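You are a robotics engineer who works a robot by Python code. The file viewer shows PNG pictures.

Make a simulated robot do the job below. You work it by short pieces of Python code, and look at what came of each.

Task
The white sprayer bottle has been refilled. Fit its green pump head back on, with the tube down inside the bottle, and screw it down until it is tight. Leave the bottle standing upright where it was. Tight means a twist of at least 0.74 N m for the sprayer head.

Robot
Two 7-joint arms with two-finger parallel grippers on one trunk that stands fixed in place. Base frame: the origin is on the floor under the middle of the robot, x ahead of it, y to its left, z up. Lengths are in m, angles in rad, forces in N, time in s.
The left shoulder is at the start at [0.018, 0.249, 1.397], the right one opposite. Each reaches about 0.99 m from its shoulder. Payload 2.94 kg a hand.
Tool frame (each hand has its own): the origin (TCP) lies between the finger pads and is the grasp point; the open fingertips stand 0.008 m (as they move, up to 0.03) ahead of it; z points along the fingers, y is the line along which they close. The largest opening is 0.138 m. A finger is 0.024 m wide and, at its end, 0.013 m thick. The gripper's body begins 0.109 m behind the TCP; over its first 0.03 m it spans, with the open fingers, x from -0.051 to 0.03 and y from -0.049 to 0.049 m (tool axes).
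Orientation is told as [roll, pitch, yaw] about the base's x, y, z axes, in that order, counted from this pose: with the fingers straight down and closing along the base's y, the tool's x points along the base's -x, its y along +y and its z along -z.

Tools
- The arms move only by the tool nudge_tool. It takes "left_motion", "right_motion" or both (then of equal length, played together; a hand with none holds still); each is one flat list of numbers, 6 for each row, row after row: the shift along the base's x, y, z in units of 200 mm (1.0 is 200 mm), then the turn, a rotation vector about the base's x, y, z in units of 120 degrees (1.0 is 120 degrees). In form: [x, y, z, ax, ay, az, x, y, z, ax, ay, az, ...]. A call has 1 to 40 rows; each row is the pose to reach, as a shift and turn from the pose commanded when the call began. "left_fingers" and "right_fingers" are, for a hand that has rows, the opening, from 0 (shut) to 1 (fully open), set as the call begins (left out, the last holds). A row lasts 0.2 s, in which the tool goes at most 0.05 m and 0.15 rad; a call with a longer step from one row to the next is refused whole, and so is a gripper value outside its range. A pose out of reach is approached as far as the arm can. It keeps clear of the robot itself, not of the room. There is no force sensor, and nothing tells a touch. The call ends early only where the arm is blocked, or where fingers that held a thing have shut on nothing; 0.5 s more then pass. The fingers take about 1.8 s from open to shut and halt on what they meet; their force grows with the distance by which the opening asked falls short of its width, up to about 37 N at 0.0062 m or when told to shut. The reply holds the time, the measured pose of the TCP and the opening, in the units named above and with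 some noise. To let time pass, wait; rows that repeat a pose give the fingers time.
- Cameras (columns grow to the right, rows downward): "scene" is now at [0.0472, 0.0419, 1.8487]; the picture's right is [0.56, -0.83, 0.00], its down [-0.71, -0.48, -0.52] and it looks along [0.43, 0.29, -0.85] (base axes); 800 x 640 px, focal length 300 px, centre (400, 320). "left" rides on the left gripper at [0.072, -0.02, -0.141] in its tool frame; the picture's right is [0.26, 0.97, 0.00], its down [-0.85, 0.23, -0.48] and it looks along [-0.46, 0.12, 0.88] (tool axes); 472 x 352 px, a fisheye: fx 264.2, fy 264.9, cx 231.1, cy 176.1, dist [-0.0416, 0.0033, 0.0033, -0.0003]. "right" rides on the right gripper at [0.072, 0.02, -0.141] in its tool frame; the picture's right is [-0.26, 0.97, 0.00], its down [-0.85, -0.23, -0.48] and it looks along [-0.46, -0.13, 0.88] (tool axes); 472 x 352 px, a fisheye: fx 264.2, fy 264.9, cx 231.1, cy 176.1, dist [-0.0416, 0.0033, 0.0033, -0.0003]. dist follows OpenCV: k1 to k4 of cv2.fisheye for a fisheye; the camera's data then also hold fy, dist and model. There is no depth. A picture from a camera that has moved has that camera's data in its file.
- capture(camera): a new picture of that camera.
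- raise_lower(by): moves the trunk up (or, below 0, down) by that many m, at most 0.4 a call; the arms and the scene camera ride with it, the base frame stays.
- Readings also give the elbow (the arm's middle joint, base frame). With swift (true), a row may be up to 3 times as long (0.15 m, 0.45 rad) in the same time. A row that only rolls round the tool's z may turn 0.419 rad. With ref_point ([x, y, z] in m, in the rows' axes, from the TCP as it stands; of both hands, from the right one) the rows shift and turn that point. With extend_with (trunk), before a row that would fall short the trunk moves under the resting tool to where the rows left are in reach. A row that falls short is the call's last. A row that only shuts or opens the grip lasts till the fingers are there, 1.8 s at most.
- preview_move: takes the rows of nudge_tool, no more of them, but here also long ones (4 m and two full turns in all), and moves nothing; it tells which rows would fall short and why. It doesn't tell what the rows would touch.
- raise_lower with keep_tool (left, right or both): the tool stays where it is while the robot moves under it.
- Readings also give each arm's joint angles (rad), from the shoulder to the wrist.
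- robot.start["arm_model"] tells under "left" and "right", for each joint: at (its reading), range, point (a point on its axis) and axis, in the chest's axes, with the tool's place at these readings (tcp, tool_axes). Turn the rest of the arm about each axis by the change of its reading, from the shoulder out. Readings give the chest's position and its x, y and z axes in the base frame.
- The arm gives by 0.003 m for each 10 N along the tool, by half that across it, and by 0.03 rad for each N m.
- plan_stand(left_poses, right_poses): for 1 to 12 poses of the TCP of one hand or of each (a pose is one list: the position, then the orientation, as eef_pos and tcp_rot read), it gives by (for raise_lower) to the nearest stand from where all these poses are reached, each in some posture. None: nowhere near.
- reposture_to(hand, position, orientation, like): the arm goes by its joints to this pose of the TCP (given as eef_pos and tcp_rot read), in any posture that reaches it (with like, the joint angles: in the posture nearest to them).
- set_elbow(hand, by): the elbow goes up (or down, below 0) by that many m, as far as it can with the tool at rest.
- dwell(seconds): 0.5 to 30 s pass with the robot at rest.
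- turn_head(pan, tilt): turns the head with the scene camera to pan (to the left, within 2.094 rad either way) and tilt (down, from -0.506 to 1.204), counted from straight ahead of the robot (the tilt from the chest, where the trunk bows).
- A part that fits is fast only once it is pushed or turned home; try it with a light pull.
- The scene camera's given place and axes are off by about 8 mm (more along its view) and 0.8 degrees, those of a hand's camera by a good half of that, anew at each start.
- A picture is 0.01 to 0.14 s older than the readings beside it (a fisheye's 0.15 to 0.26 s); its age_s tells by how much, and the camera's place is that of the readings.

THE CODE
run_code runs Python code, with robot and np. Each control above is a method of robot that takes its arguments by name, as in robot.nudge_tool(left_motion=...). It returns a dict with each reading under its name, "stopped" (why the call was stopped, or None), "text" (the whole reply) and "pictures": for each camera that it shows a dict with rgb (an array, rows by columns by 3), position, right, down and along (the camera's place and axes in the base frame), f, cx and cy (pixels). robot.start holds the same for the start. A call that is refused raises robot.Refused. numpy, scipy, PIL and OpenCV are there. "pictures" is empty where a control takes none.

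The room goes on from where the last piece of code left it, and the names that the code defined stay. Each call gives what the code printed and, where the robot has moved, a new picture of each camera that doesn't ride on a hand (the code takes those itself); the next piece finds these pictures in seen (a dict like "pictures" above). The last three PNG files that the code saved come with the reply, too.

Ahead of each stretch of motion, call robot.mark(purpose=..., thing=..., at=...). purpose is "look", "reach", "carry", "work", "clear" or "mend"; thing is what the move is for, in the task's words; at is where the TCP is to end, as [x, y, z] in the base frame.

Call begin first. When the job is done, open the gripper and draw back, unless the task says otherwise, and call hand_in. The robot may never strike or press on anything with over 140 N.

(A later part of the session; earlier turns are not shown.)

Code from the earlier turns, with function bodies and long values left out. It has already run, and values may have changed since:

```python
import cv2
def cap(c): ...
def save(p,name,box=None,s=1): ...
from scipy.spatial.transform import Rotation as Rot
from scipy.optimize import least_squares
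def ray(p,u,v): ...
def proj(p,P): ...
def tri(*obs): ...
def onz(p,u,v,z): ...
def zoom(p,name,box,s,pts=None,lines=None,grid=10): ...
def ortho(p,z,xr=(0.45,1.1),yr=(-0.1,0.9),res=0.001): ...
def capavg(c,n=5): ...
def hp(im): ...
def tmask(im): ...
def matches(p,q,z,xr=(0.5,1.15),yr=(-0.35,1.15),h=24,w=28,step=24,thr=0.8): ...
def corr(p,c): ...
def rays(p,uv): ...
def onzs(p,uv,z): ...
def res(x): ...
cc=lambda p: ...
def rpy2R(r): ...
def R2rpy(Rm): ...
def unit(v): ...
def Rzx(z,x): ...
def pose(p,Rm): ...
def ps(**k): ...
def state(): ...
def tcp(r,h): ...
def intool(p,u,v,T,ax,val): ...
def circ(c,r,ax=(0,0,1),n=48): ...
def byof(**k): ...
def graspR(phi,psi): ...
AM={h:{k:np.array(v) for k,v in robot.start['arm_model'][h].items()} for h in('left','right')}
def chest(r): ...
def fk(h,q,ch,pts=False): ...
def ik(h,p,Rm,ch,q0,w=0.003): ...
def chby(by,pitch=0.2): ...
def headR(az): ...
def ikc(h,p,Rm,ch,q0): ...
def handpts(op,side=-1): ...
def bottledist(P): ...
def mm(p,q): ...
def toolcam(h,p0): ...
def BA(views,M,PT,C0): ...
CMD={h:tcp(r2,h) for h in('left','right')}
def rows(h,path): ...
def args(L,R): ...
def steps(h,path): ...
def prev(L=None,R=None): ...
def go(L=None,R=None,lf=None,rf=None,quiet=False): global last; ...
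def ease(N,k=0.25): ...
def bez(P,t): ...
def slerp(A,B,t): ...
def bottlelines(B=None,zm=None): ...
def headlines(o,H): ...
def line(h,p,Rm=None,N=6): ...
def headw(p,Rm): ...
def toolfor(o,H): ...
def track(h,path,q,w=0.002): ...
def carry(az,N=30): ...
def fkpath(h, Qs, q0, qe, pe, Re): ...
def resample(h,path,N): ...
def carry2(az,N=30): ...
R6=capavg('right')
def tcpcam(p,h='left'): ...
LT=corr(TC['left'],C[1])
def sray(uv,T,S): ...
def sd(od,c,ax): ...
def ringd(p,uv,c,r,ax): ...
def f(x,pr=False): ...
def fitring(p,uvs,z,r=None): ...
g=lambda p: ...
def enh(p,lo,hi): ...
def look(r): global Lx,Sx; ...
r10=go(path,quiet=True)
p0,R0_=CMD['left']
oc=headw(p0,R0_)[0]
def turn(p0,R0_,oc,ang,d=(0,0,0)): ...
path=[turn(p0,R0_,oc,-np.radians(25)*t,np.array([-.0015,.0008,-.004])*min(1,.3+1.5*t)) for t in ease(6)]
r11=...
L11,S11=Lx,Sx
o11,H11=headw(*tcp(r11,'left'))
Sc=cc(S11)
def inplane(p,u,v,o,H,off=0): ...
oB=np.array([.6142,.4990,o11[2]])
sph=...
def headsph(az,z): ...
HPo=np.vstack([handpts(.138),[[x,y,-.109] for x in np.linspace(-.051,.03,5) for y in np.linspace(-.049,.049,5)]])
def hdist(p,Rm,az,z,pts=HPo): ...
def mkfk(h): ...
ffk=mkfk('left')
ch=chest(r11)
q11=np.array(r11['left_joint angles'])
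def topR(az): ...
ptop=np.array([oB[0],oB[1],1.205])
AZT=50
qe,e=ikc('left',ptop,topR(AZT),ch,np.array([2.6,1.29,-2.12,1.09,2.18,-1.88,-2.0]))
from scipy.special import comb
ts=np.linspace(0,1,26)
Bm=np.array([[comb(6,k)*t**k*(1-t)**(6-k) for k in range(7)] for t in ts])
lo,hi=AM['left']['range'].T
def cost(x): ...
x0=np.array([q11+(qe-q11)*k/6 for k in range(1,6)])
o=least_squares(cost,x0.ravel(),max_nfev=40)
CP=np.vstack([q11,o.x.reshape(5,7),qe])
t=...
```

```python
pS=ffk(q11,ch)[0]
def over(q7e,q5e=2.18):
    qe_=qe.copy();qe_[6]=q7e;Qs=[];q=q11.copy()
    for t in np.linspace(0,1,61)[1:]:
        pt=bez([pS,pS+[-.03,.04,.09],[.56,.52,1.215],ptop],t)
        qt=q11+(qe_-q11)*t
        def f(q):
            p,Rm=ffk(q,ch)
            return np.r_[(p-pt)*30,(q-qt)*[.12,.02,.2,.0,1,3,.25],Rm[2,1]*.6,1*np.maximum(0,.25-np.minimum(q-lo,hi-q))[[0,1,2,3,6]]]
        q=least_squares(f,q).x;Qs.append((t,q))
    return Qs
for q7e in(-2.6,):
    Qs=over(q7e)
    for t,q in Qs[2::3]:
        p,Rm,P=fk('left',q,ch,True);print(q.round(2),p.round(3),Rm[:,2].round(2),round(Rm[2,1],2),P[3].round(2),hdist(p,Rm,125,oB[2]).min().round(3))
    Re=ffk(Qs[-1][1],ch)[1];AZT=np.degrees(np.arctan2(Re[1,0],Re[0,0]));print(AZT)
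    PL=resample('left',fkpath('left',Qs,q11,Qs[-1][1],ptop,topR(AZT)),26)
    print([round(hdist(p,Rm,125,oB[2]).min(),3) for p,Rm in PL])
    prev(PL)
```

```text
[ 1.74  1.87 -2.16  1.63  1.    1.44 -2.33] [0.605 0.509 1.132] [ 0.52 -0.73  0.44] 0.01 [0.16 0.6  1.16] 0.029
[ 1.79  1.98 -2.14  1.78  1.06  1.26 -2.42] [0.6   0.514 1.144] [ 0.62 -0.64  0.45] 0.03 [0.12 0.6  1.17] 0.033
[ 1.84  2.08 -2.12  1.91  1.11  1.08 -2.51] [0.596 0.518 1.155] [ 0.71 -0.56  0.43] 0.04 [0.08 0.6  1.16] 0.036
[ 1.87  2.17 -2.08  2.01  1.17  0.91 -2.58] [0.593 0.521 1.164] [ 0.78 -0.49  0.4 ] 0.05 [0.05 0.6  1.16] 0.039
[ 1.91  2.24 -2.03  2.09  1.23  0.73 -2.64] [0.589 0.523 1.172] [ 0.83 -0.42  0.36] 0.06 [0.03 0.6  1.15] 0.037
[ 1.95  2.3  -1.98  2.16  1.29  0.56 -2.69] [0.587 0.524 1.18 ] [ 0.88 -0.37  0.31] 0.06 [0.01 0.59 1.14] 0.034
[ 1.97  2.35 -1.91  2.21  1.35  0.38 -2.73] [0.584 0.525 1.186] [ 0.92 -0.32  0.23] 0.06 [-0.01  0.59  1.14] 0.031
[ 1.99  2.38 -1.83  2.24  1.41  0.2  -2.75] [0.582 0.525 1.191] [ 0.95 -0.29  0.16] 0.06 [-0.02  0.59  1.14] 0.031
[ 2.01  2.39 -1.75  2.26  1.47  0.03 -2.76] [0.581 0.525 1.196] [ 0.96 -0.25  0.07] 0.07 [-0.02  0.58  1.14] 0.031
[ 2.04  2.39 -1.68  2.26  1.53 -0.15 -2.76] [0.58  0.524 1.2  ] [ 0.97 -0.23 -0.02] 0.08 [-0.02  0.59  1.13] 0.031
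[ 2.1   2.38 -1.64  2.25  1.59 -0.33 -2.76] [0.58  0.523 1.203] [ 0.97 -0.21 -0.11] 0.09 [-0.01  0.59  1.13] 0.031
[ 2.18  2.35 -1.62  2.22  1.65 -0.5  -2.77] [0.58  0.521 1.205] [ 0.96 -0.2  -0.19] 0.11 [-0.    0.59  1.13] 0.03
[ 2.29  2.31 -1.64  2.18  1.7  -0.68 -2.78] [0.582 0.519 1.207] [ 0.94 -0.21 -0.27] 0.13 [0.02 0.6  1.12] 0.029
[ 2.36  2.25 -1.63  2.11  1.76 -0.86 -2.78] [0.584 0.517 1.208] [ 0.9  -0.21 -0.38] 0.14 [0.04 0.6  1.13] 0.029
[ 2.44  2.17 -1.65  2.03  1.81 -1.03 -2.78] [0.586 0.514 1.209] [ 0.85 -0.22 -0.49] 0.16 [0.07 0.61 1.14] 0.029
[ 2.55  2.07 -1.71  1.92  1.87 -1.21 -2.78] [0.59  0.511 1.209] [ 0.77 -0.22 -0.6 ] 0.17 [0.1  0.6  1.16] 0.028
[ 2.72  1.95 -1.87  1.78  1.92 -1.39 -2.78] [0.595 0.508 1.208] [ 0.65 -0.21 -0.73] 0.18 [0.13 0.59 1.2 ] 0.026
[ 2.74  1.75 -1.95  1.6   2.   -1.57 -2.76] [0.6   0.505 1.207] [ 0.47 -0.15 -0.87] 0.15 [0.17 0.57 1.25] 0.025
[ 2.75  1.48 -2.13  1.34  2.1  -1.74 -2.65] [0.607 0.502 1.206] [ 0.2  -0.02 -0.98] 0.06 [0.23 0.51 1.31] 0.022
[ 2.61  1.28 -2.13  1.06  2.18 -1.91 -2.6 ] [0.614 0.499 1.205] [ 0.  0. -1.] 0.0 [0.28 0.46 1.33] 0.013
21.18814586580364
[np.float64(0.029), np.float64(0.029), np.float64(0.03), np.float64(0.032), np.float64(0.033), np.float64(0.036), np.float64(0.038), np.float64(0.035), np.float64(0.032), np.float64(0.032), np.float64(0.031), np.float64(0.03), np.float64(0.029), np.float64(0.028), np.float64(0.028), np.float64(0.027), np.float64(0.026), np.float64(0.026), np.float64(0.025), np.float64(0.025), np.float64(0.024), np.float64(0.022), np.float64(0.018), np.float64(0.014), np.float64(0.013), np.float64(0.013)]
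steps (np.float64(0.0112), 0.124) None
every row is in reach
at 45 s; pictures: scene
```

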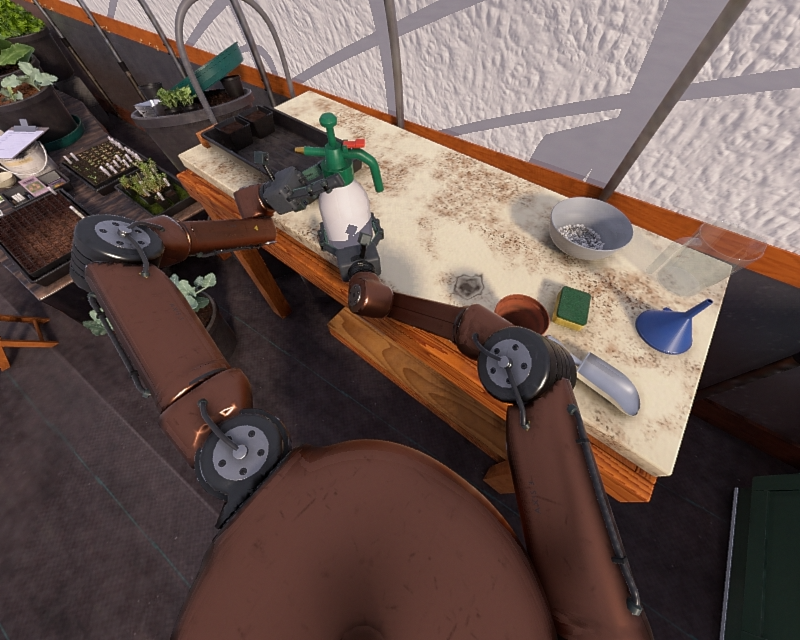

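```python
def rollpath(p0,p1,a0,a1,N,k=.2): return [(np.array(p0)*(1-t)+np.array(p1)*t,topR(a0+(a1-a0)*t)) for t in ease(N,k)]
PL=resample('left',fkpath('left',Qs,q11,Qs[-1][1],ptop,topR(AZT)),23)
for a1 in(170,260,332):
    print(a1,robot.preview_move(**args(PL+rollpath(ptop,ptop,AZT,a1,16),None))['text'])
print(steps('left',PL))
robot.mark(purpose='reach',thing='green pump head',at=ptop.tolist())
r12=go([CMD['left']]+PL,lf=1)
L12=capavg('left');S12=capavg('scene')
ls=bottlelines()+headlines(oB,headR(125))
zoom(cc(L12),'l.png',(0,0,472,352),2.5,lines=ls,grid=20)
zoom(cc(S12),'s.png',(280,60,400,225),6,lines=ls)
```

```text
170 left hand would fall short: row 33 (row 33: joint 1, 7 at its end (1 is at the shoulder); short by 0.001 m and 3.91 rad; another posture of the arm reaches the last pose; with extend_with the robot looks for a place from which the rows are in reach)
260 left hand would fall short: row 30 (row 30: joint 1, 7 at its end (1 is at the shoulder); short by 0.001 m and 3.857 rad; another posture of the arm reaches the last pose; with extend_with the robot looks for a place from which the rows are in reach)
332 left hand would fall short: row 29 (row 29: joint 1, 7 at its end (1 is at the shoulder); short by 0.001 m and 3.77 rad; another posture of the arm reaches the last pose; with extend_with the robot looks for a place from which the rows are in reach)
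(np.float64(0.0127), 0.14)
time_s: 54.6
left_eef_pos: [0.617, 0.4994, 1.2042]
left_tcp_rot: [0.0, -0.001, -2.776]
left_opening: 0.1383
left_joint angles: [2.452, 1.333, -1.813, 1.082, 2.039, -2.009, -2.534]
left_elbow: [0.2963, 0.4785, 1.3045]
right_eef_pos: [0.6169, 0.5035, 0.968]
right_tcp_rot: [0.099, 1.518, -2.169]
right_opening: 0.1185
right_joint angles: [2.112, -0.14, -1.988, 1.08, -0.103, -0.726, -0.66]
right_elbow: [0.4106, -0.0153, 1.1221]
left joints allow a turn about the tool's z of: [0.349, -5.76]
trunk travel left (down, up): [-0.227, 0.507]
chest position: [0.068, 0.0015, 1.0574]
chest axes: [[0.9823, -0.0001, -0.1872], [0.0, 1.0, -0.0007], [0.1872, 0.0007, 0.9823]]
head pan, tilt: [0.595, 1.025]
left err [ 0.0028  0.0004 -0.0008] [-0.     0.001 -0.004] 0.1383
right err [ 0.     -0.0016  0.0003] [-0.003 -0.004  0.001] 0.1185
at 56 s; pictures: scene, l.png, s.png
```

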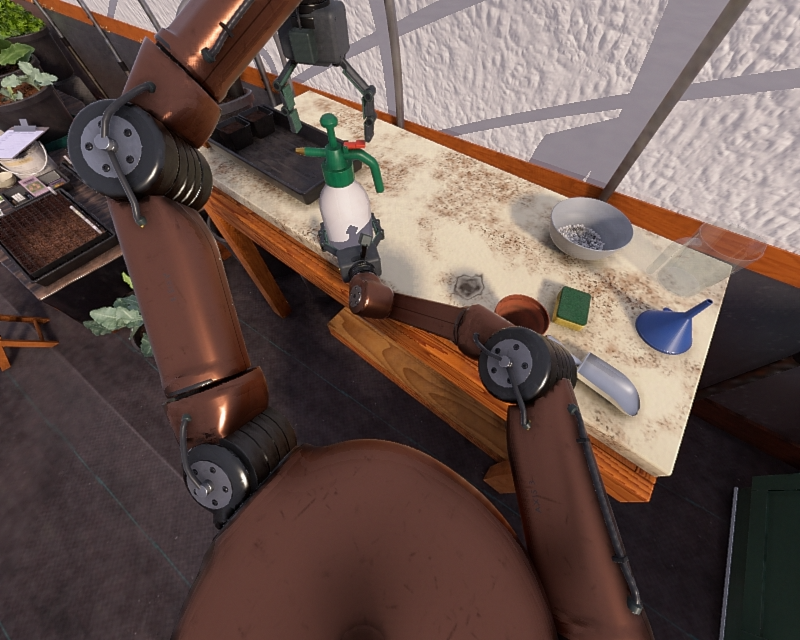

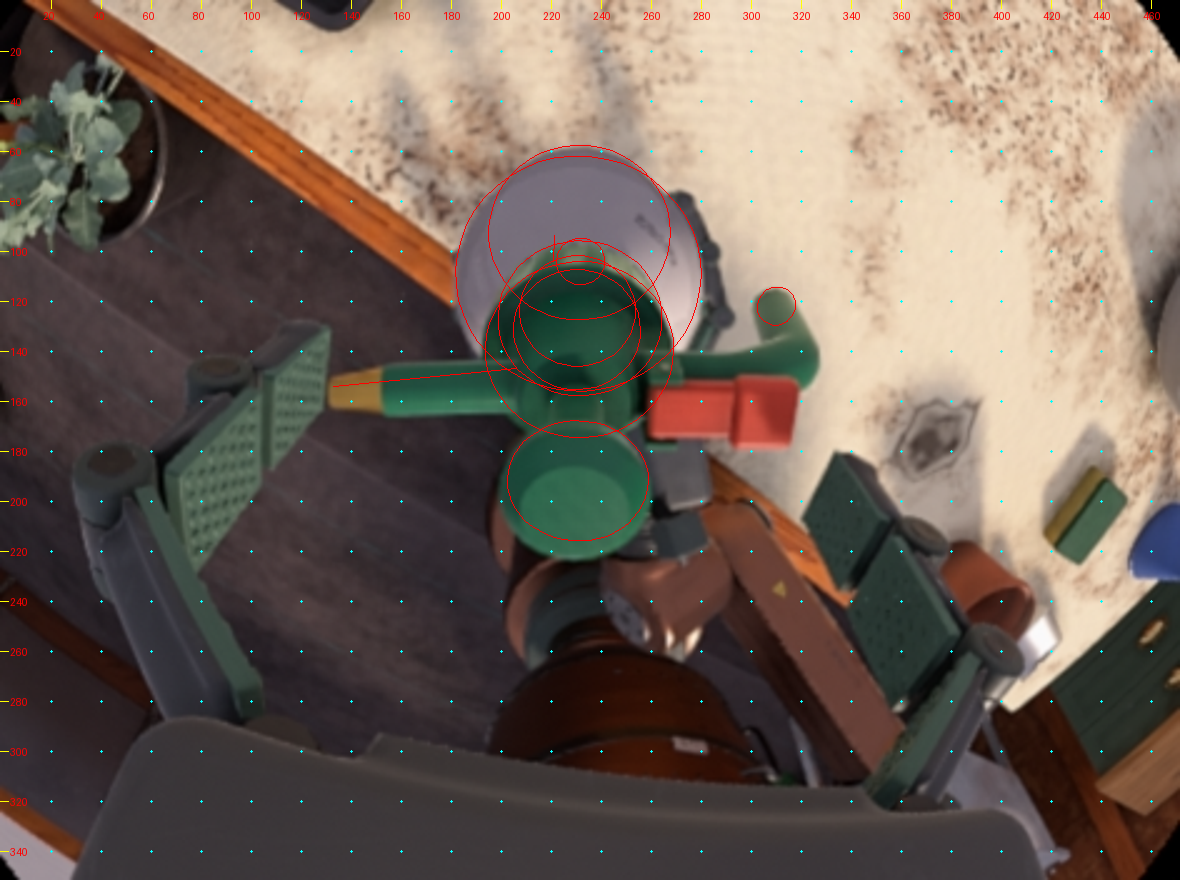

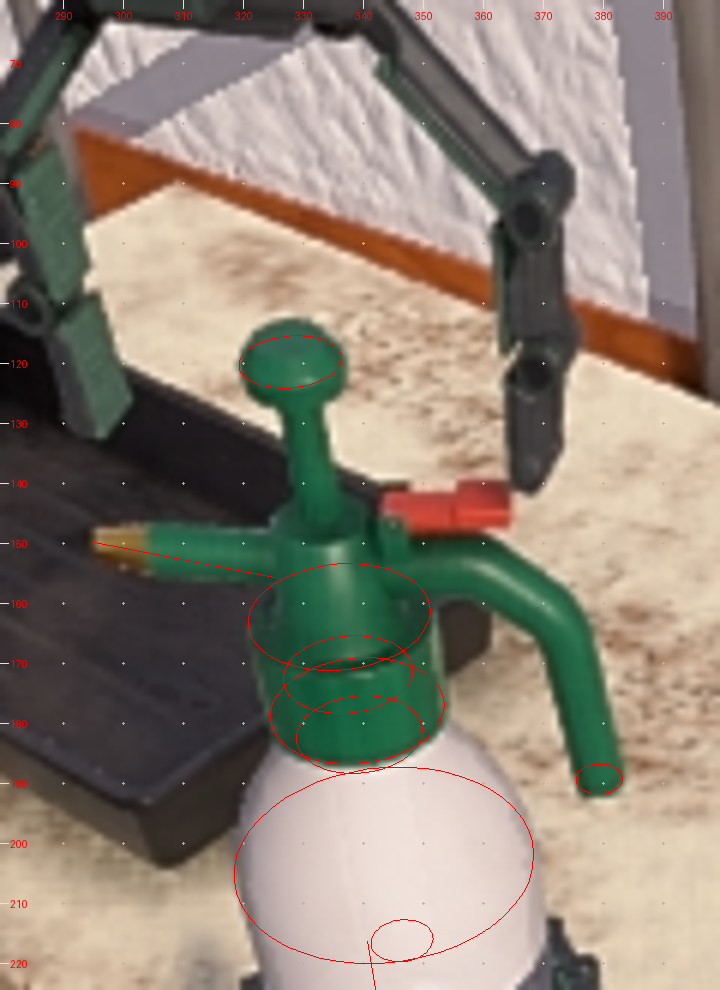

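```python
def rows(h,path):
    p0,R0_=CMD[h];out=[];pv=np.zeros(3)
    for p,Rm in path:
        v=Rot.from_matrix(Rm@R0_.T).as_rotvec();m=np.linalg.norm(v)
        if m>1e-6:
            v=min([v,v*(m-2*np.pi)/m],key=lambda w:np.linalg.norm(w-pv))
        pv=v;out+=list((np.array(p)-p0)/.2)+list(v/np.radians(120))
    return [float(v) for v in out]
print(onz(cc(L12),229.5,195.5,1.22),onz(cc(L12),231,139,1.134),tcpcam(L12)[0])
axis=np.array([.6135,.4992]);off=np.array([.0025,.0004])
pgr=np.r_[axis-off,1.136]
P1=rollpath(ptop,ptop,AZT,295,14,.12)
P2=[(bez([ptop,np.r_[pgr[:2],1.18],pgr],t),topR(295+35*t)) for t in ease(7)]
print([round(hdist(p,Rm,125,oB[2],handpts(.09)).min(),3) for p,Rm in P2])
t=robot.preview_move(**args(P1+P2,None))['text'];print(t,steps('left',P1))
if t.startswith('every'):
    robot.mark(purpose='reach',thing='green pump head',at=pgr.tolist())
    r=go(P1,quiet=True)
    if not r['stopped']:
        r13=go(P2,lf=.62)
        L13=capavg('left');S13=capavg('scene')
        ls=bottlelines()+headlines(np.r_[axis,oB[2]],headR(125))
        zoom(cc(L13),'l.png',(0,0,472,352),2.5,lines=ls,grid=20)
        zoom(cc(S13),'s.png',(280,60,400,225),6)
```

```text
[0.6125 0.4986 1.22  ] [0.6144 0.4995 1.134 ] [0.61696291 0.49991202 1.20382249]
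[np.float64(0.025), np.float64(0.024), np.float64(0.019), np.float64(0.012), np.float64(0.007), np.float64(0.005), np.float64(0.005)]
every row is in reach (np.float64(0.0), 0.374)
left err [0.0037 0.     0.0005] [ 0.001  0.002 -0.003] 0.1383
right err [ 0.0002 -0.0012  0.0003] [-0.003 -0.004  0.   ] 0.1185
time_s: 64.2
left_eef_pos: [0.6124, 0.4984, 1.1371]
left_tcp_rot: [0.0, -0.002, 2.616]
left_opening: 0.0854
left_joint angles: [2.63, 1.384, -2.215, 1.304, 2.185, -1.758, 2.869]
left_elbow: [0.2622, 0.4926, 1.3115]
right_eef_pos: [0.6172, 0.5039, 0.968]
right_tcp_rot: [0.095, 1.52, -2.171]
right_opening: 0.1185
right_joint angles: [2.115, -0.138, -1.986, 1.082, -0.101, -0.728, -0.661]
right_elbow: [0.4099, -0.0151, 1.1209]
left joints allow a turn about the tool's z of: [5.934, -0.175]
trunk travel left (down, up): [-0.227, 0.507]
chest position: [0.0682, 0.001, 1.0555]
chest axes: [[0.982, -0.0002, -0.1889], [0.0, 1.0, -0.0007], [0.1889, 0.0007, 0.982]]
head pan, tilt: [0.595, 1.025]
left err [ 0.0014 -0.0004  0.0011] [ 0.001  0.002 -0.002] 0.0854
right err [ 0.0003 -0.0012  0.0003] [-0.002 -0.005  0.003] 0.1185
at 66 s; pictures: scene, l.png, s.png
```

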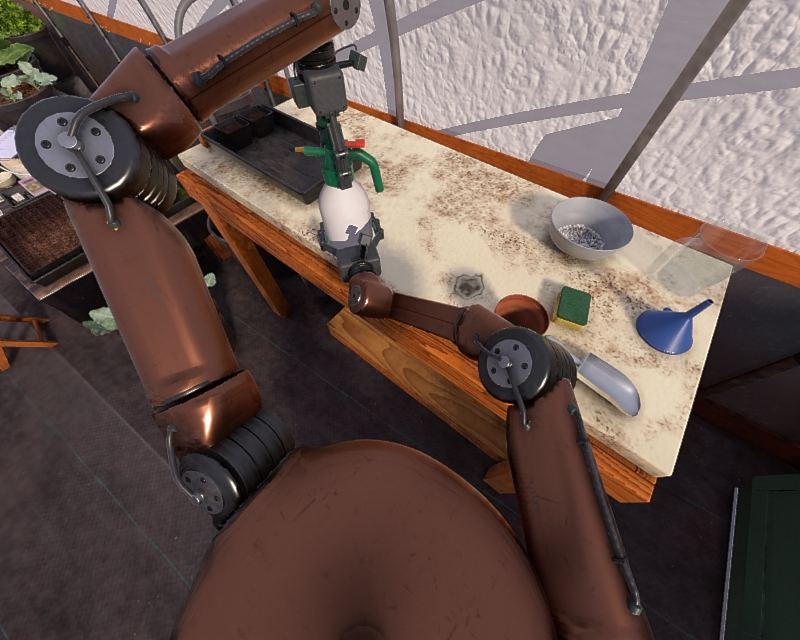

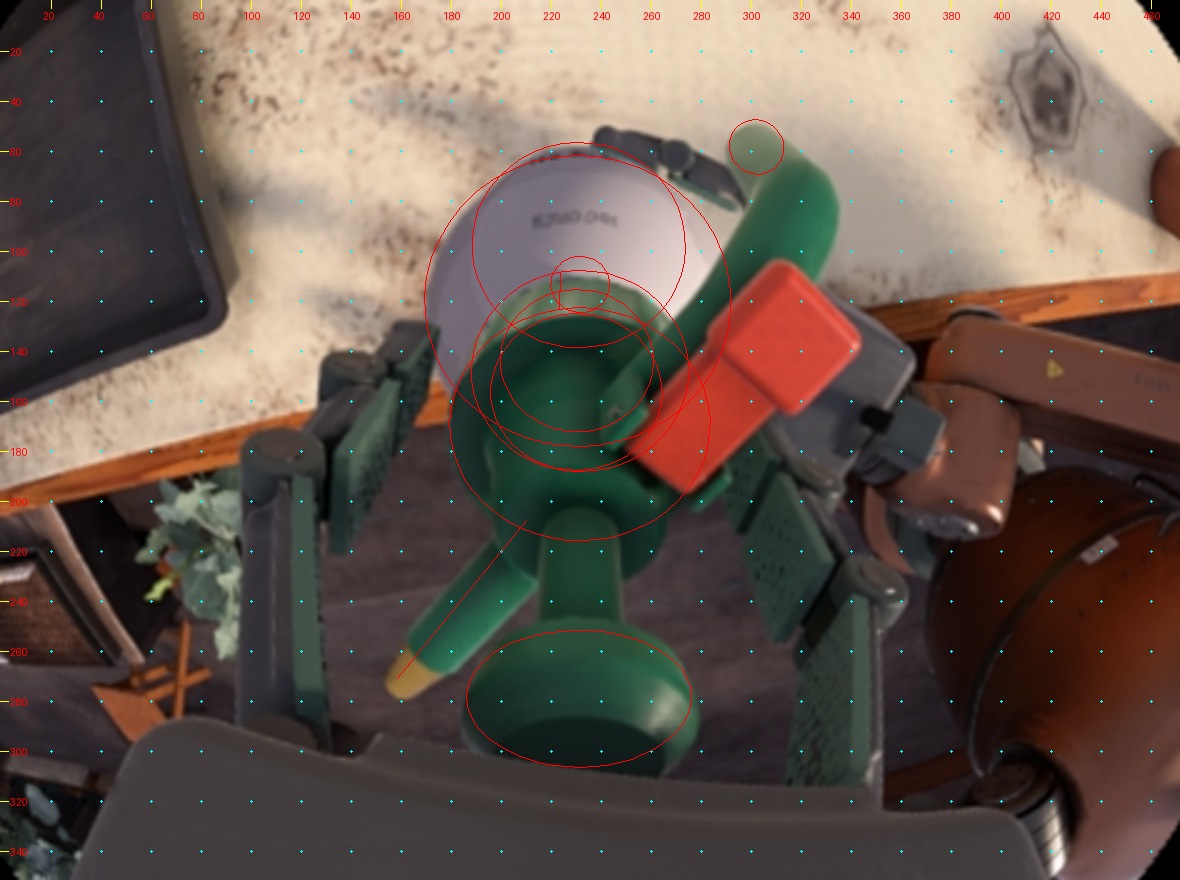

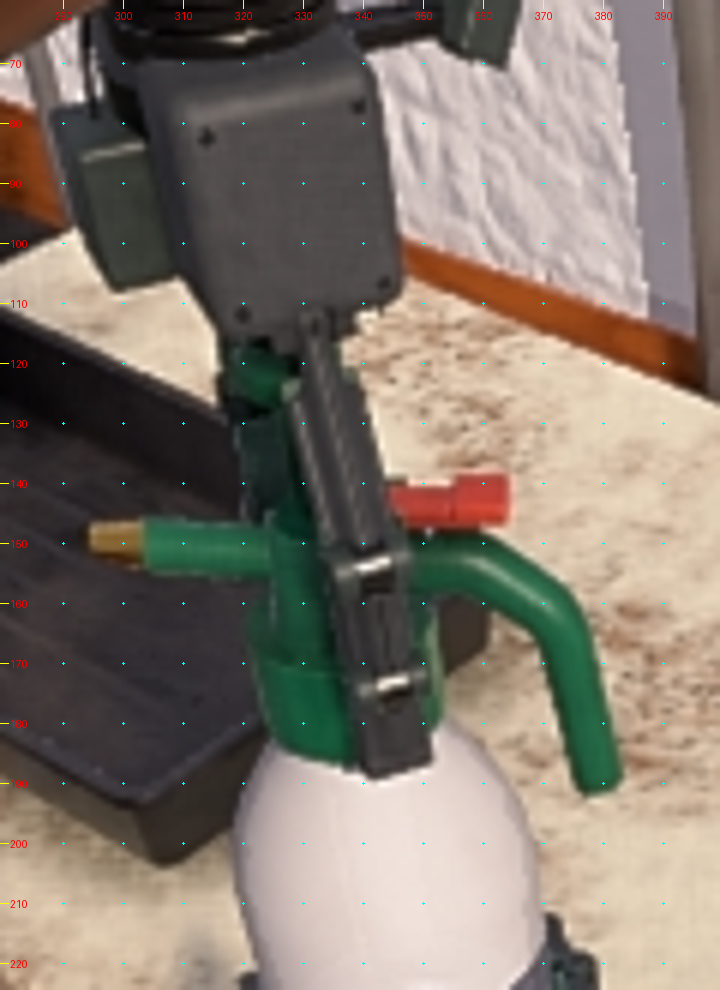

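```python
rad=[np.linalg.norm(onz(cc(L13),*uv,1.06)[:2]-axis) for uv in[(360,158),(352,183),(345,188)]];print('right camera radial',rad)
def red(p):
    im=np.asarray(p['rgb'],float);m=((im[...,0]>2.1*im[...,1])&(im[...,0]>90)&(im[...,2]>.7*im[...,1])).astype(np.uint8)
    k,lab,st,ce=cv2.connectedComponentsWithStats(cv2.morphologyEx(m,cv2.MORPH_OPEN,np.ones((3,3))))
    i=1+np.argmax(st[1:,4]);o,d=ray(LT,*ce[i]);P=o+d*(-.04-o[2])/d[2]
    return round(float(np.degrees(np.arctan2(P[1],P[0]))),1),int(st[i,4])
def lag(r,h='left'): return Rot.from_matrix(tcp(r,h)[1]@CMD[h][1].T).as_rotvec()[2]
print(red(L13))
if min(rad)>.106:
    pgr=pgr+[.001,.0008,-.002];az=330
    robot.mark(purpose='work',thing='green pump head',at=pgr.tolist())
    r=go([(pgr,topR(az))]*3,lf=.45,quiet=True);l0=lag(r);a0=red(cap('left'));print(a0)
    for k in range(5):
        r=go(rollpath(pgr,pgr,az,az-66,5),quiet=True);az-=66
        a1=red(cap('left'));print(az,round(lag(r),4),a1,r['left_joint angles'][6],r['time_s'])
        if r['stopped'] or lag(r)>.014 or abs(a1[0]-a0[0])>4: break
    r14=r
    L14=capavg('left');S14=capavg('scene')
    zoom(cc(L14),'l.png',(0,0,472,352),2.5,grid=20)
    zoom(cc(S14),'s.png',(280,60,400,280),5)
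```

```text
right camera radial [np.float64(0.13038193893327404), np.float64(0.13571624810611294), np.float64(0.13172019586988173)]
(24.4, 3465)
left err [ 0.0015 -0.0006  0.001 ] [ 0.    -0.001 -0.003] 0.066
right err [ 0.0004 -0.0012  0.0003] [-0.002 -0.005  0.002] 0.1185
(26.5, 3813)
left err [ 0.0023  0.0004 -0.0001] [-0.001  0.004 -0.003] 0.066
right err [-0.0013 -0.0005 -0.0003] [-0.004 -0.002 -0.002] 0.1185
264 -0.0031 (26.2, 2605) 1.749 68.5
left err [ 0.0033  0.0016 -0.001 ] [-0.001  0.003 -0.003] 0.066
right err [-0.0011 -0.0004 -0.0002] [-0.005  0.    -0.001] 0.1185
198 -0.0032 (27.4, 3307) 0.621 70.2
left err [ 0.0016 -0.0004 -0.0014] [ 0.     0.003 -0.003] 0.066
right err [-0.0011 -0.0004 -0.0002] [-0.004  0.001 -0.002] 0.1185
132 -0.0032 (27.7, 3341) -0.506 72.0
left err [ 0.0016  0.0008 -0.0028] [-0.004  0.005 -0.   ] 0.066
right err [-0.0011 -0.0003 -0.0001] [-0.006  0.    -0.001] 0.1185
66 -0.0003 (26.0, 3754) -1.641 74.2
left err [ 0.0032 -0.0001 -0.0026] [-0.002  0.003  0.004] 0.066
right err [ 0.0015 -0.0018  0.0006] [-0.005  0.006 -0.001] 0.1185
0 0.0036 (25.2, 3776) -2.766 75.9
at 77 s; pictures: scene, l.png, s.png
```

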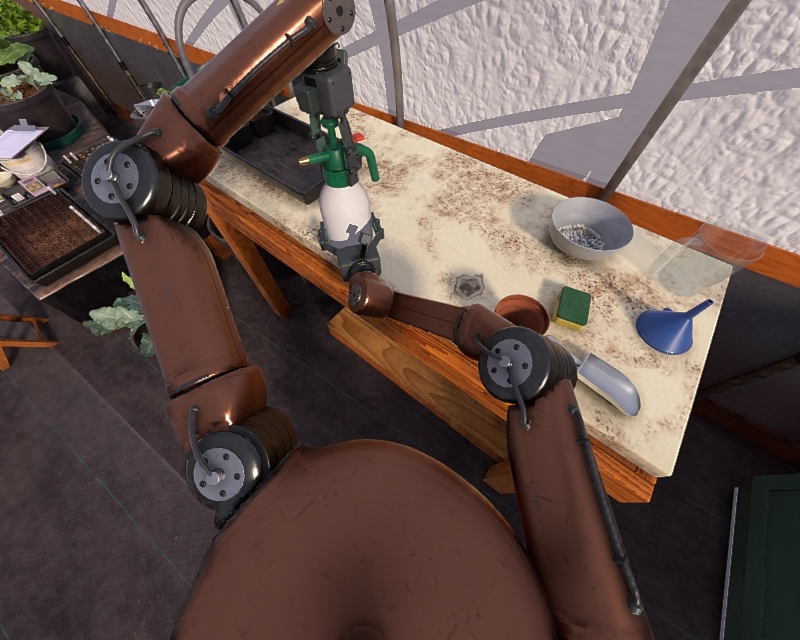

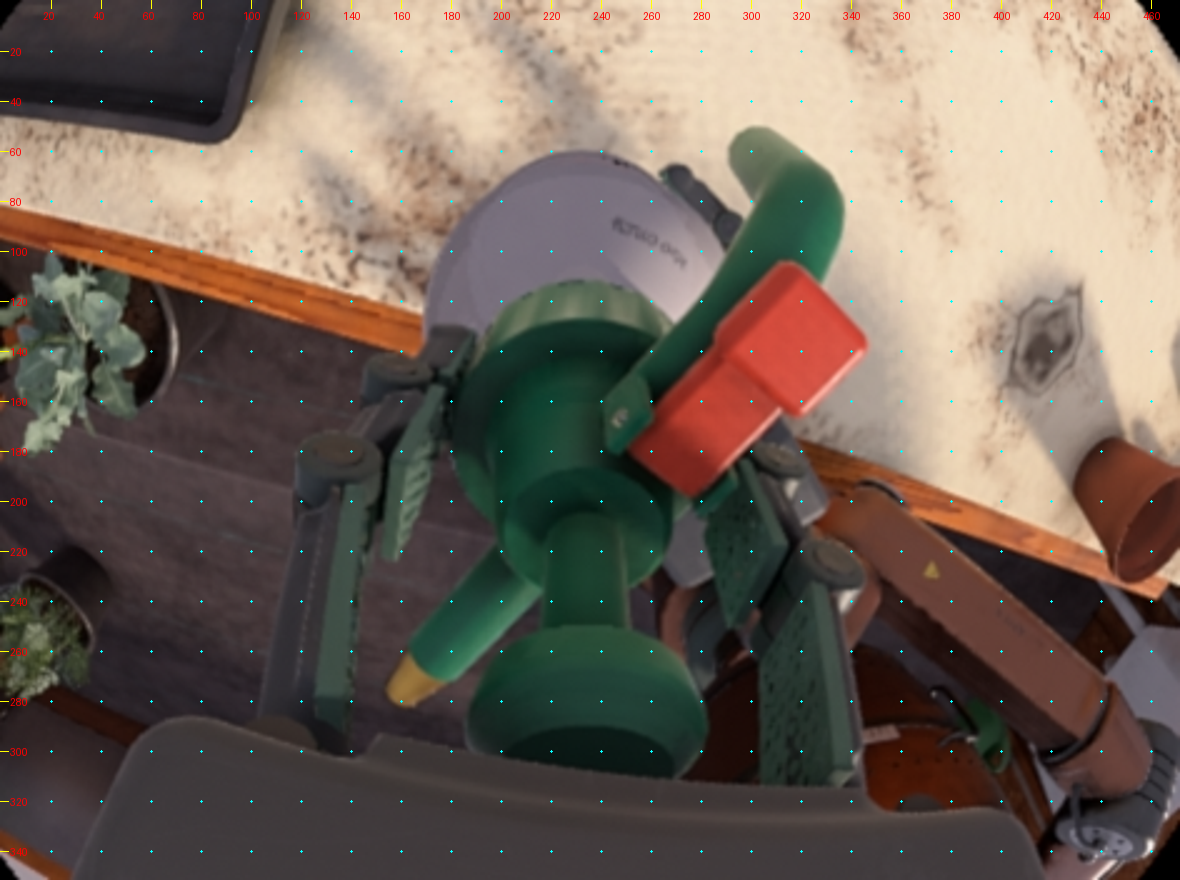

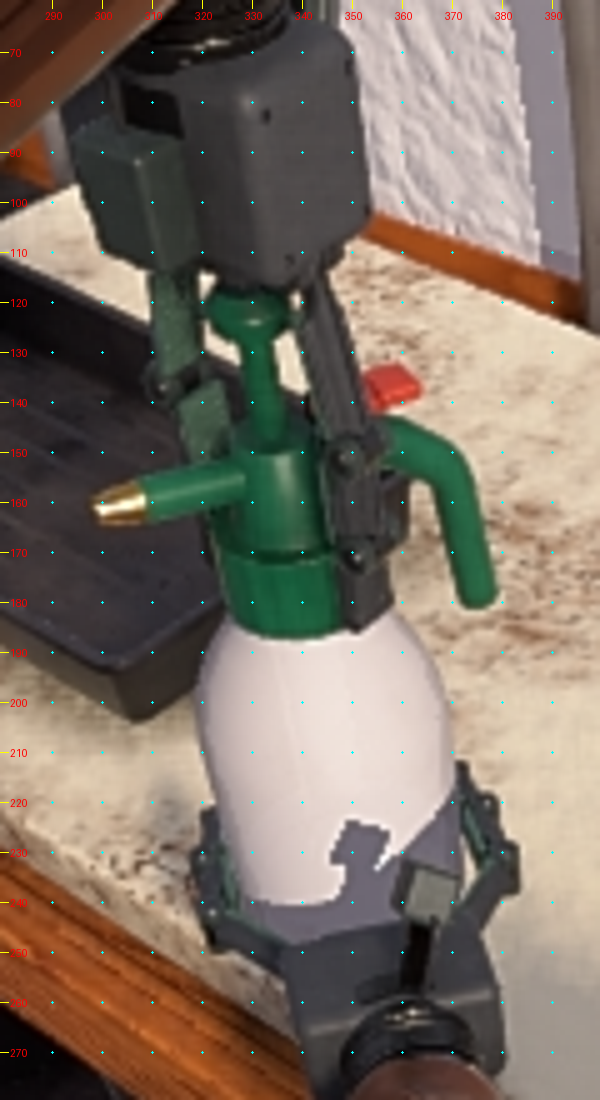

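```python
pup=np.r_[pgr[:2],1.200]
P0=[(np.r_[pgr[:2],pgr[2]+dz],topR(0)) for dz in(-.0015,-.001,.003,.014,.033,.052,.063)]+[(pup,topR(0))]
P1=rollpath(pup,pup,0,310,15,.12)
pgr=np.r_[pgr[:2]+[-.0008,-.0002],1.1305]
P2=[(pup*(1-t)+pgr*t,topR(310+22*t)) for t in ease(6)]
t=robot.preview_move(**args(P0+P1+P2,None))['text'];print(t,steps('left',P0+P1))
if t.startswith('every'):
    robot.mark(purpose='reach',thing='green pump head',at=pgr.tolist())
    r=go(P0+P1,lf=1,quiet=True)
    if not r['stopped']:
        r=go(P2,lf=.6,quiet=True);lfree=lag(r)
        robot.mark(purpose='work',thing='green pump head',at=pgr.tolist())
        az=332
        r=go([(pgr,topR(az))]*2,lf=.45,quiet=True);l0=lag(r);a0=red(cap('left'));print(lfree,l0,a0)
        for k in range(7):
            r=go(rollpath(pgr,pgr,az,az-40,4),quiet=True);az-=40
            a1=red(cap('left'));print(az,round(lag(r),4),a1,r['left_joint angles'][6],r['time_s'])
            if r['stopped'] or lag(r)>.010 or abs(a1[0]-a0[0])>4: break
    r15=r
    L15=capavg('left');S15=capavg('scene')
    zoom(cc(L15),'l.png',(0,0,472,352),2.5,grid=20)
    zoom(cc(S15),'s.png',(280,60,400,280),5)
```

```text
every row is in reach (np.float64(0.019), 0.395)
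left err [ 0.0035  0.0007 -0.0003] [ 0.002  0.003 -0.001] 0.1381
right err [-0.0001 -0.0011 -0.0006] [-0.002 -0.005  0.001] 0.1185
left err [0.0017 0.0015 0.0008] [ 0.001 -0.    -0.002] 0.0827
right err [-0.0002 -0.0011 -0.0006] [-0.003 -0.004  0.002] 0.1185
left err [ 0.0026 -0.0004  0.0002] [-0.002  0.003 -0.003] 0.0655
right err [-0.0002 -0.001  -0.0005] [-0.003 -0.004  0.   ] 0.1185
-0.0019004628730091913 -0.002897459889214061 (-4.4, 2121)
left err [ 0.0021 -0.0009 -0.0014] [-0.003  0.001 -0.002] 0.0655
right err [-0.0002 -0.001  -0.0006] [-0.004 -0.003 -0.003] 0.1185
292 -0.0018 (-7.1, 810) 2.232 90.7
left err [ 0.0027 -0.0004 -0.0014] [-0.003  0.003 -0.002] 0.0655
right err [ 0.     -0.0008 -0.0004] [-0.006 -0.001  0.002] 0.1185
252 -0.0016 (-12.5, 475) 1.552 92.2
at 94 s; pictures: scene, l.png, s.png
```

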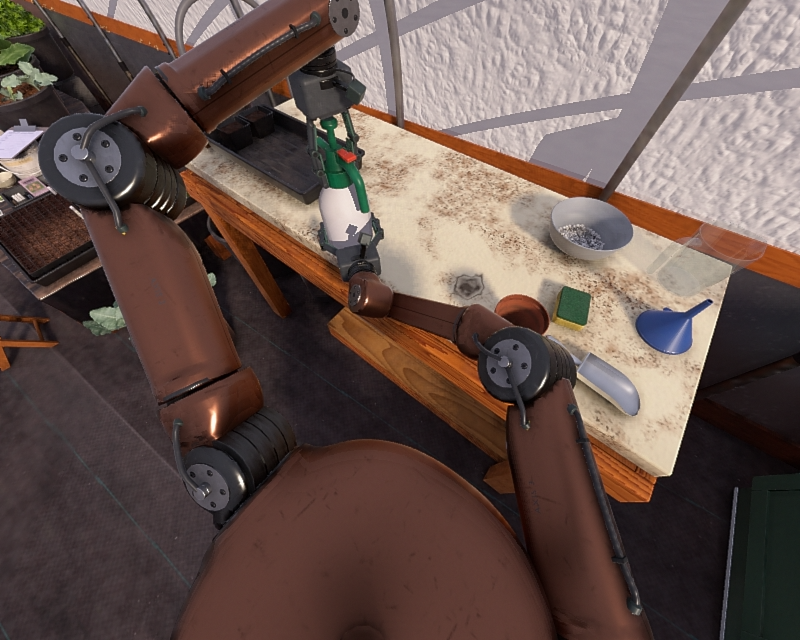

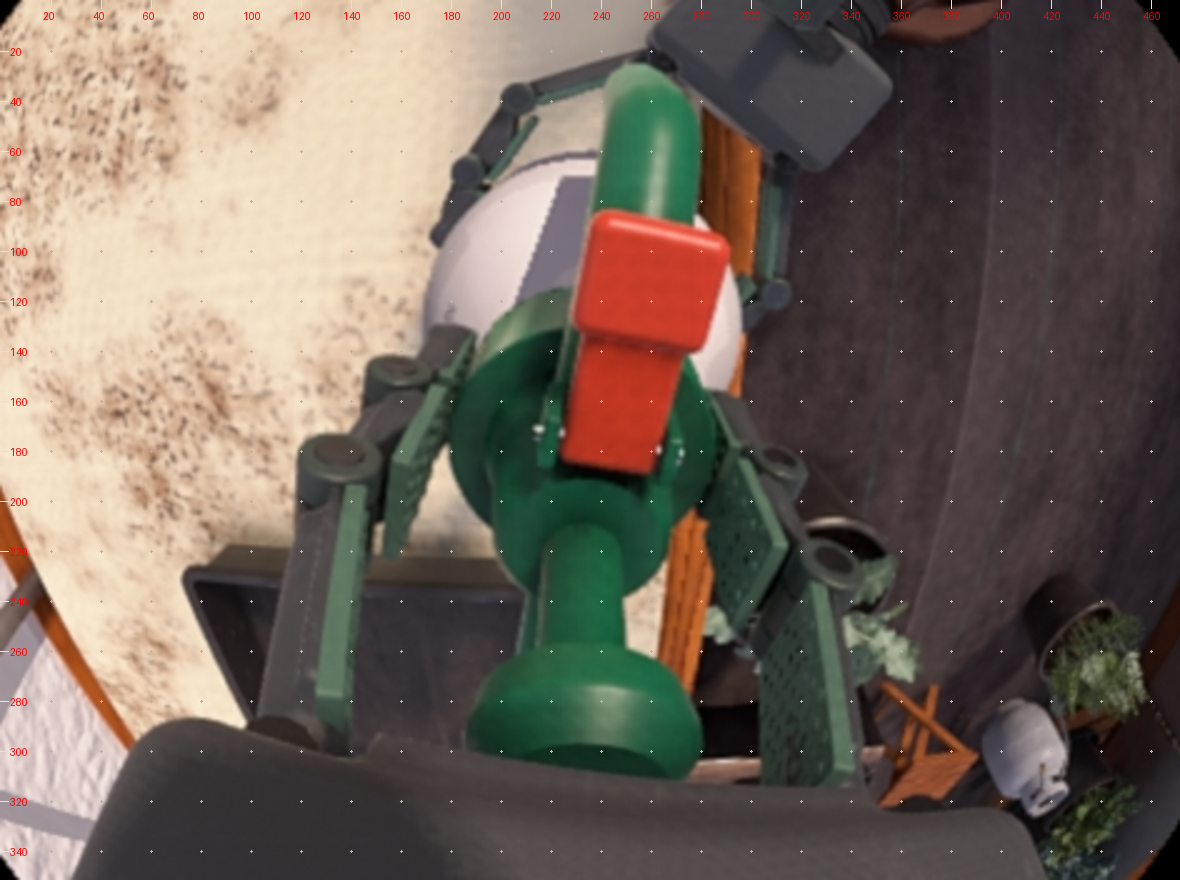

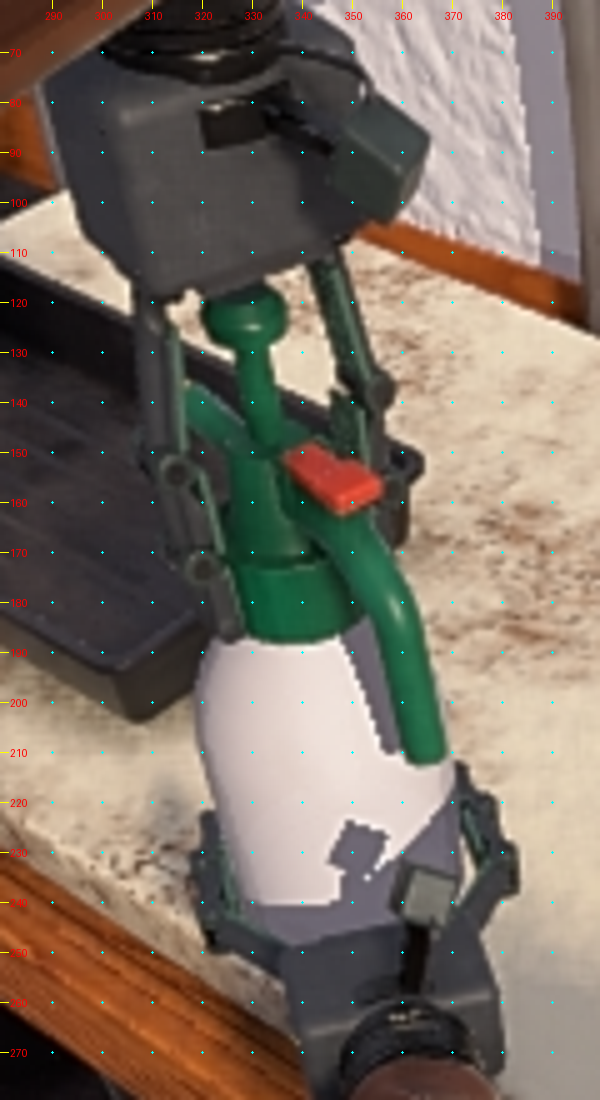

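```python
def red(p):
    im=cv2.GaussianBlur(np.asarray(p['rgb'],np.float32),(0,0),1);m=((im[...,0]>2.2*im[...,1])&(im[...,0]>90)&((im[...,1]-im[...,2])<.2*(im[...,0]-im[...,2]))).astype(np.uint8)
    m[:75]=0;m[205:]=0;m[:,:130]=0;m[:,350:]=0
    k,lab,st,ce=cv2.connectedComponentsWithStats(cv2.morphologyEx(m,cv2.MORPH_OPEN,np.ones((5,5))))
    i=1+np.argmax(st[1:,4]);o,d=ray(LT,*ce[i]);P=o+d*(-.04-o[2])/d[2]
    return round(float(np.degrees(np.arctan2(P[1],P[0]))),1),int(st[i,4])
a0=red(L15);print(a0,red(L14),red(L13),red(cap('left')))
robot.mark(purpose='work',thing='green pump head',at=pgr.tolist())
for k in range(5):
    p1=pgr+[-.0002,0,-.0004]
    try: r=go(rollpath(pgr,p1,az,az-50,4),quiet=True);pgr=p1
    except robot.Refused as e:
        print('refused',e);r=go(rollpath(pgr,pgr,az,az-50,4),quiet=True)
    az-=50
    a1=red(cap('left'));print(az,round(lag(r),4),a1,r['left_joint angles'][6],r['time_s'])
    if r['stopped'] or lag(r)>.010 or abs(a1[0]-a0[0])>4: break
r16=r
L16=capavg('left');S16=capavg('scene')
zoom(cc(L16),'l.png',(0,0,472,352),2.5,grid=20)
zoom(cc(S16),'s.png',(280,60,400,280),5)
```

```text
(-2.9, 4271) (25.1, 3672) (24.2, 3857) (-2.9, 4278)
left err [ 0.0017  0.0004 -0.0014] [-0.001  0.004  0.001] 0.0655
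right err [ 0.0001 -0.0008 -0.0003] [-0.007  0.001 -0.002] 0.1185
202 0.001 (-2.9, 4605) 0.702 97.9
left err [ 0.0032 -0.0004 -0.0022] [-0.003  0.006  0.014] 0.0648
right err [ 0.0007 -0.0022  0.0004] [-0.002 -0.005 -0.017] 0.1185
152 0.0137 (-9.8, 4623) -0.141 99.4
at 101 s; pictures: scene, l.png, s.png
```

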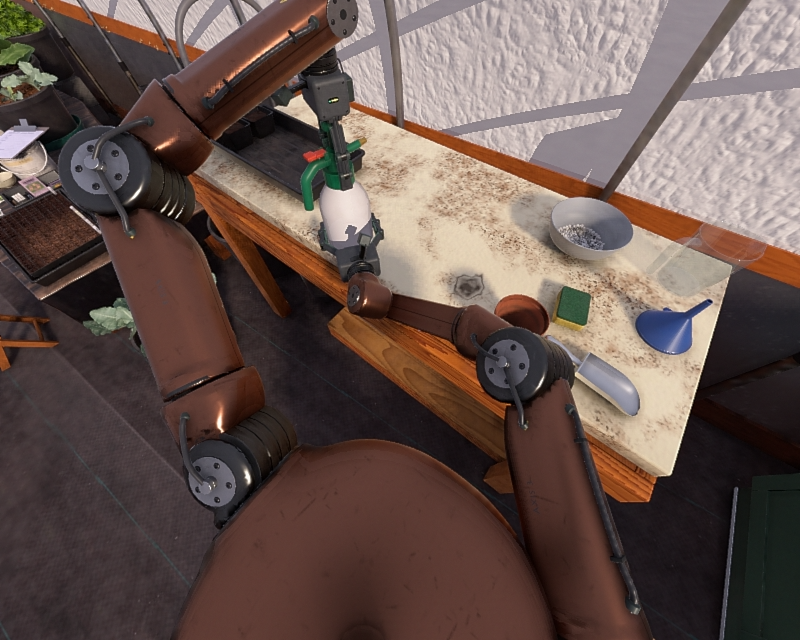

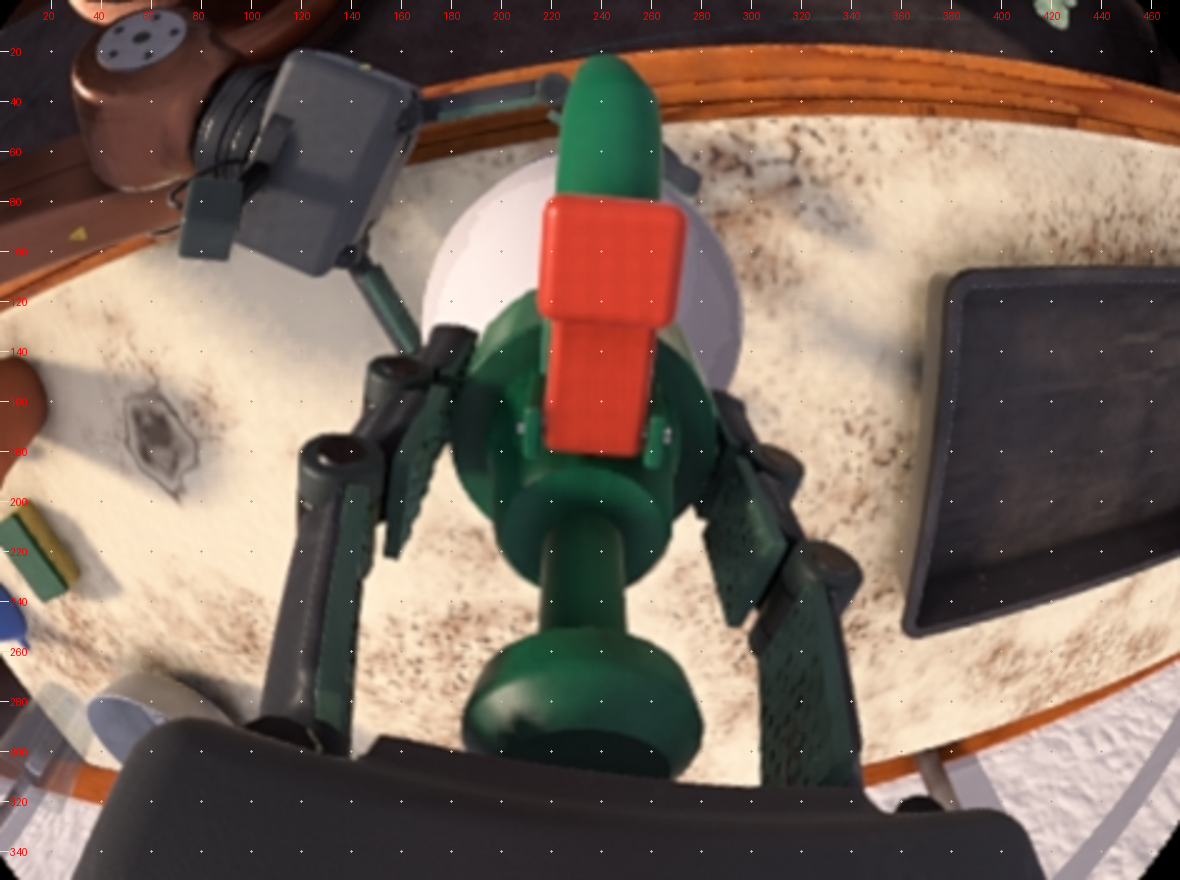

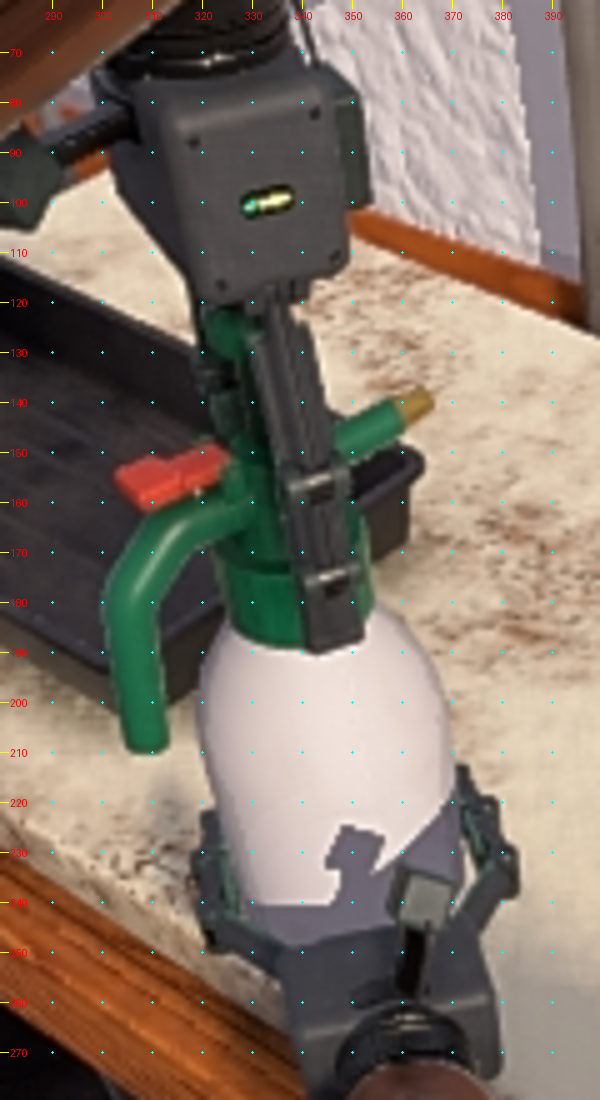

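```python
robot.mark(purpose='work',thing='green pump head',at=pgr.tolist())
a0=red(L16)
for k in range(3):
    pre=[(pgr,topR(az))]*2 if k==0 else []
    r=go(pre+rollpath(pgr,pgr,az,az-8,3),lf=0,quiet=True);az-=8
    a1=red(cap('left'));tq=((lag(r)+.002)/.03,-lag(r,'right')/.03);print(az,np.round(tq,2),a1,r['left_joint angles'][6],r['time_s'])
    if r['stopped'] or np.mean(tq)>.92 or abs(a1[0]-a0[0])>5: break
    a0=a1
r17=r
L17=capavg('left');S17=capavg('scene');R17=capavg('right')
for h,p in(('left',L17),('right',R17)): print(h,Rot.from_matrix(tcpcam(p,h)[1]@CMD[h][1].T).as_rotvec().round(4))
print('right free',Rot.from_matrix(tcpcam(R6,'right')[1]@CMD['right'][1].T).as_rotvec().round(4))
zoom(cc(L17),'l.png',(0,0,472,352),2.5,grid=20)
zoom(cc(S17),'s.png',(280,60,400,280),5)
```

```text
left err [ 0.0032  0.0001 -0.0025] [-0.003  0.004  0.039] 0.0648
right err [-0.0007 -0.0022 -0.0003] [-0.004 -0.003 -0.033] 0.1185
144 [1.38 1.1 ] (-10.4, 4620) -0.251 103.0
left [-0.0035  0.0061  0.0366]
right [-0.0037 -0.0048 -0.0329]
right free [-0.0019 -0.0019  0.0005]
at 105 s; pictures: scene, l.png, s.png
```

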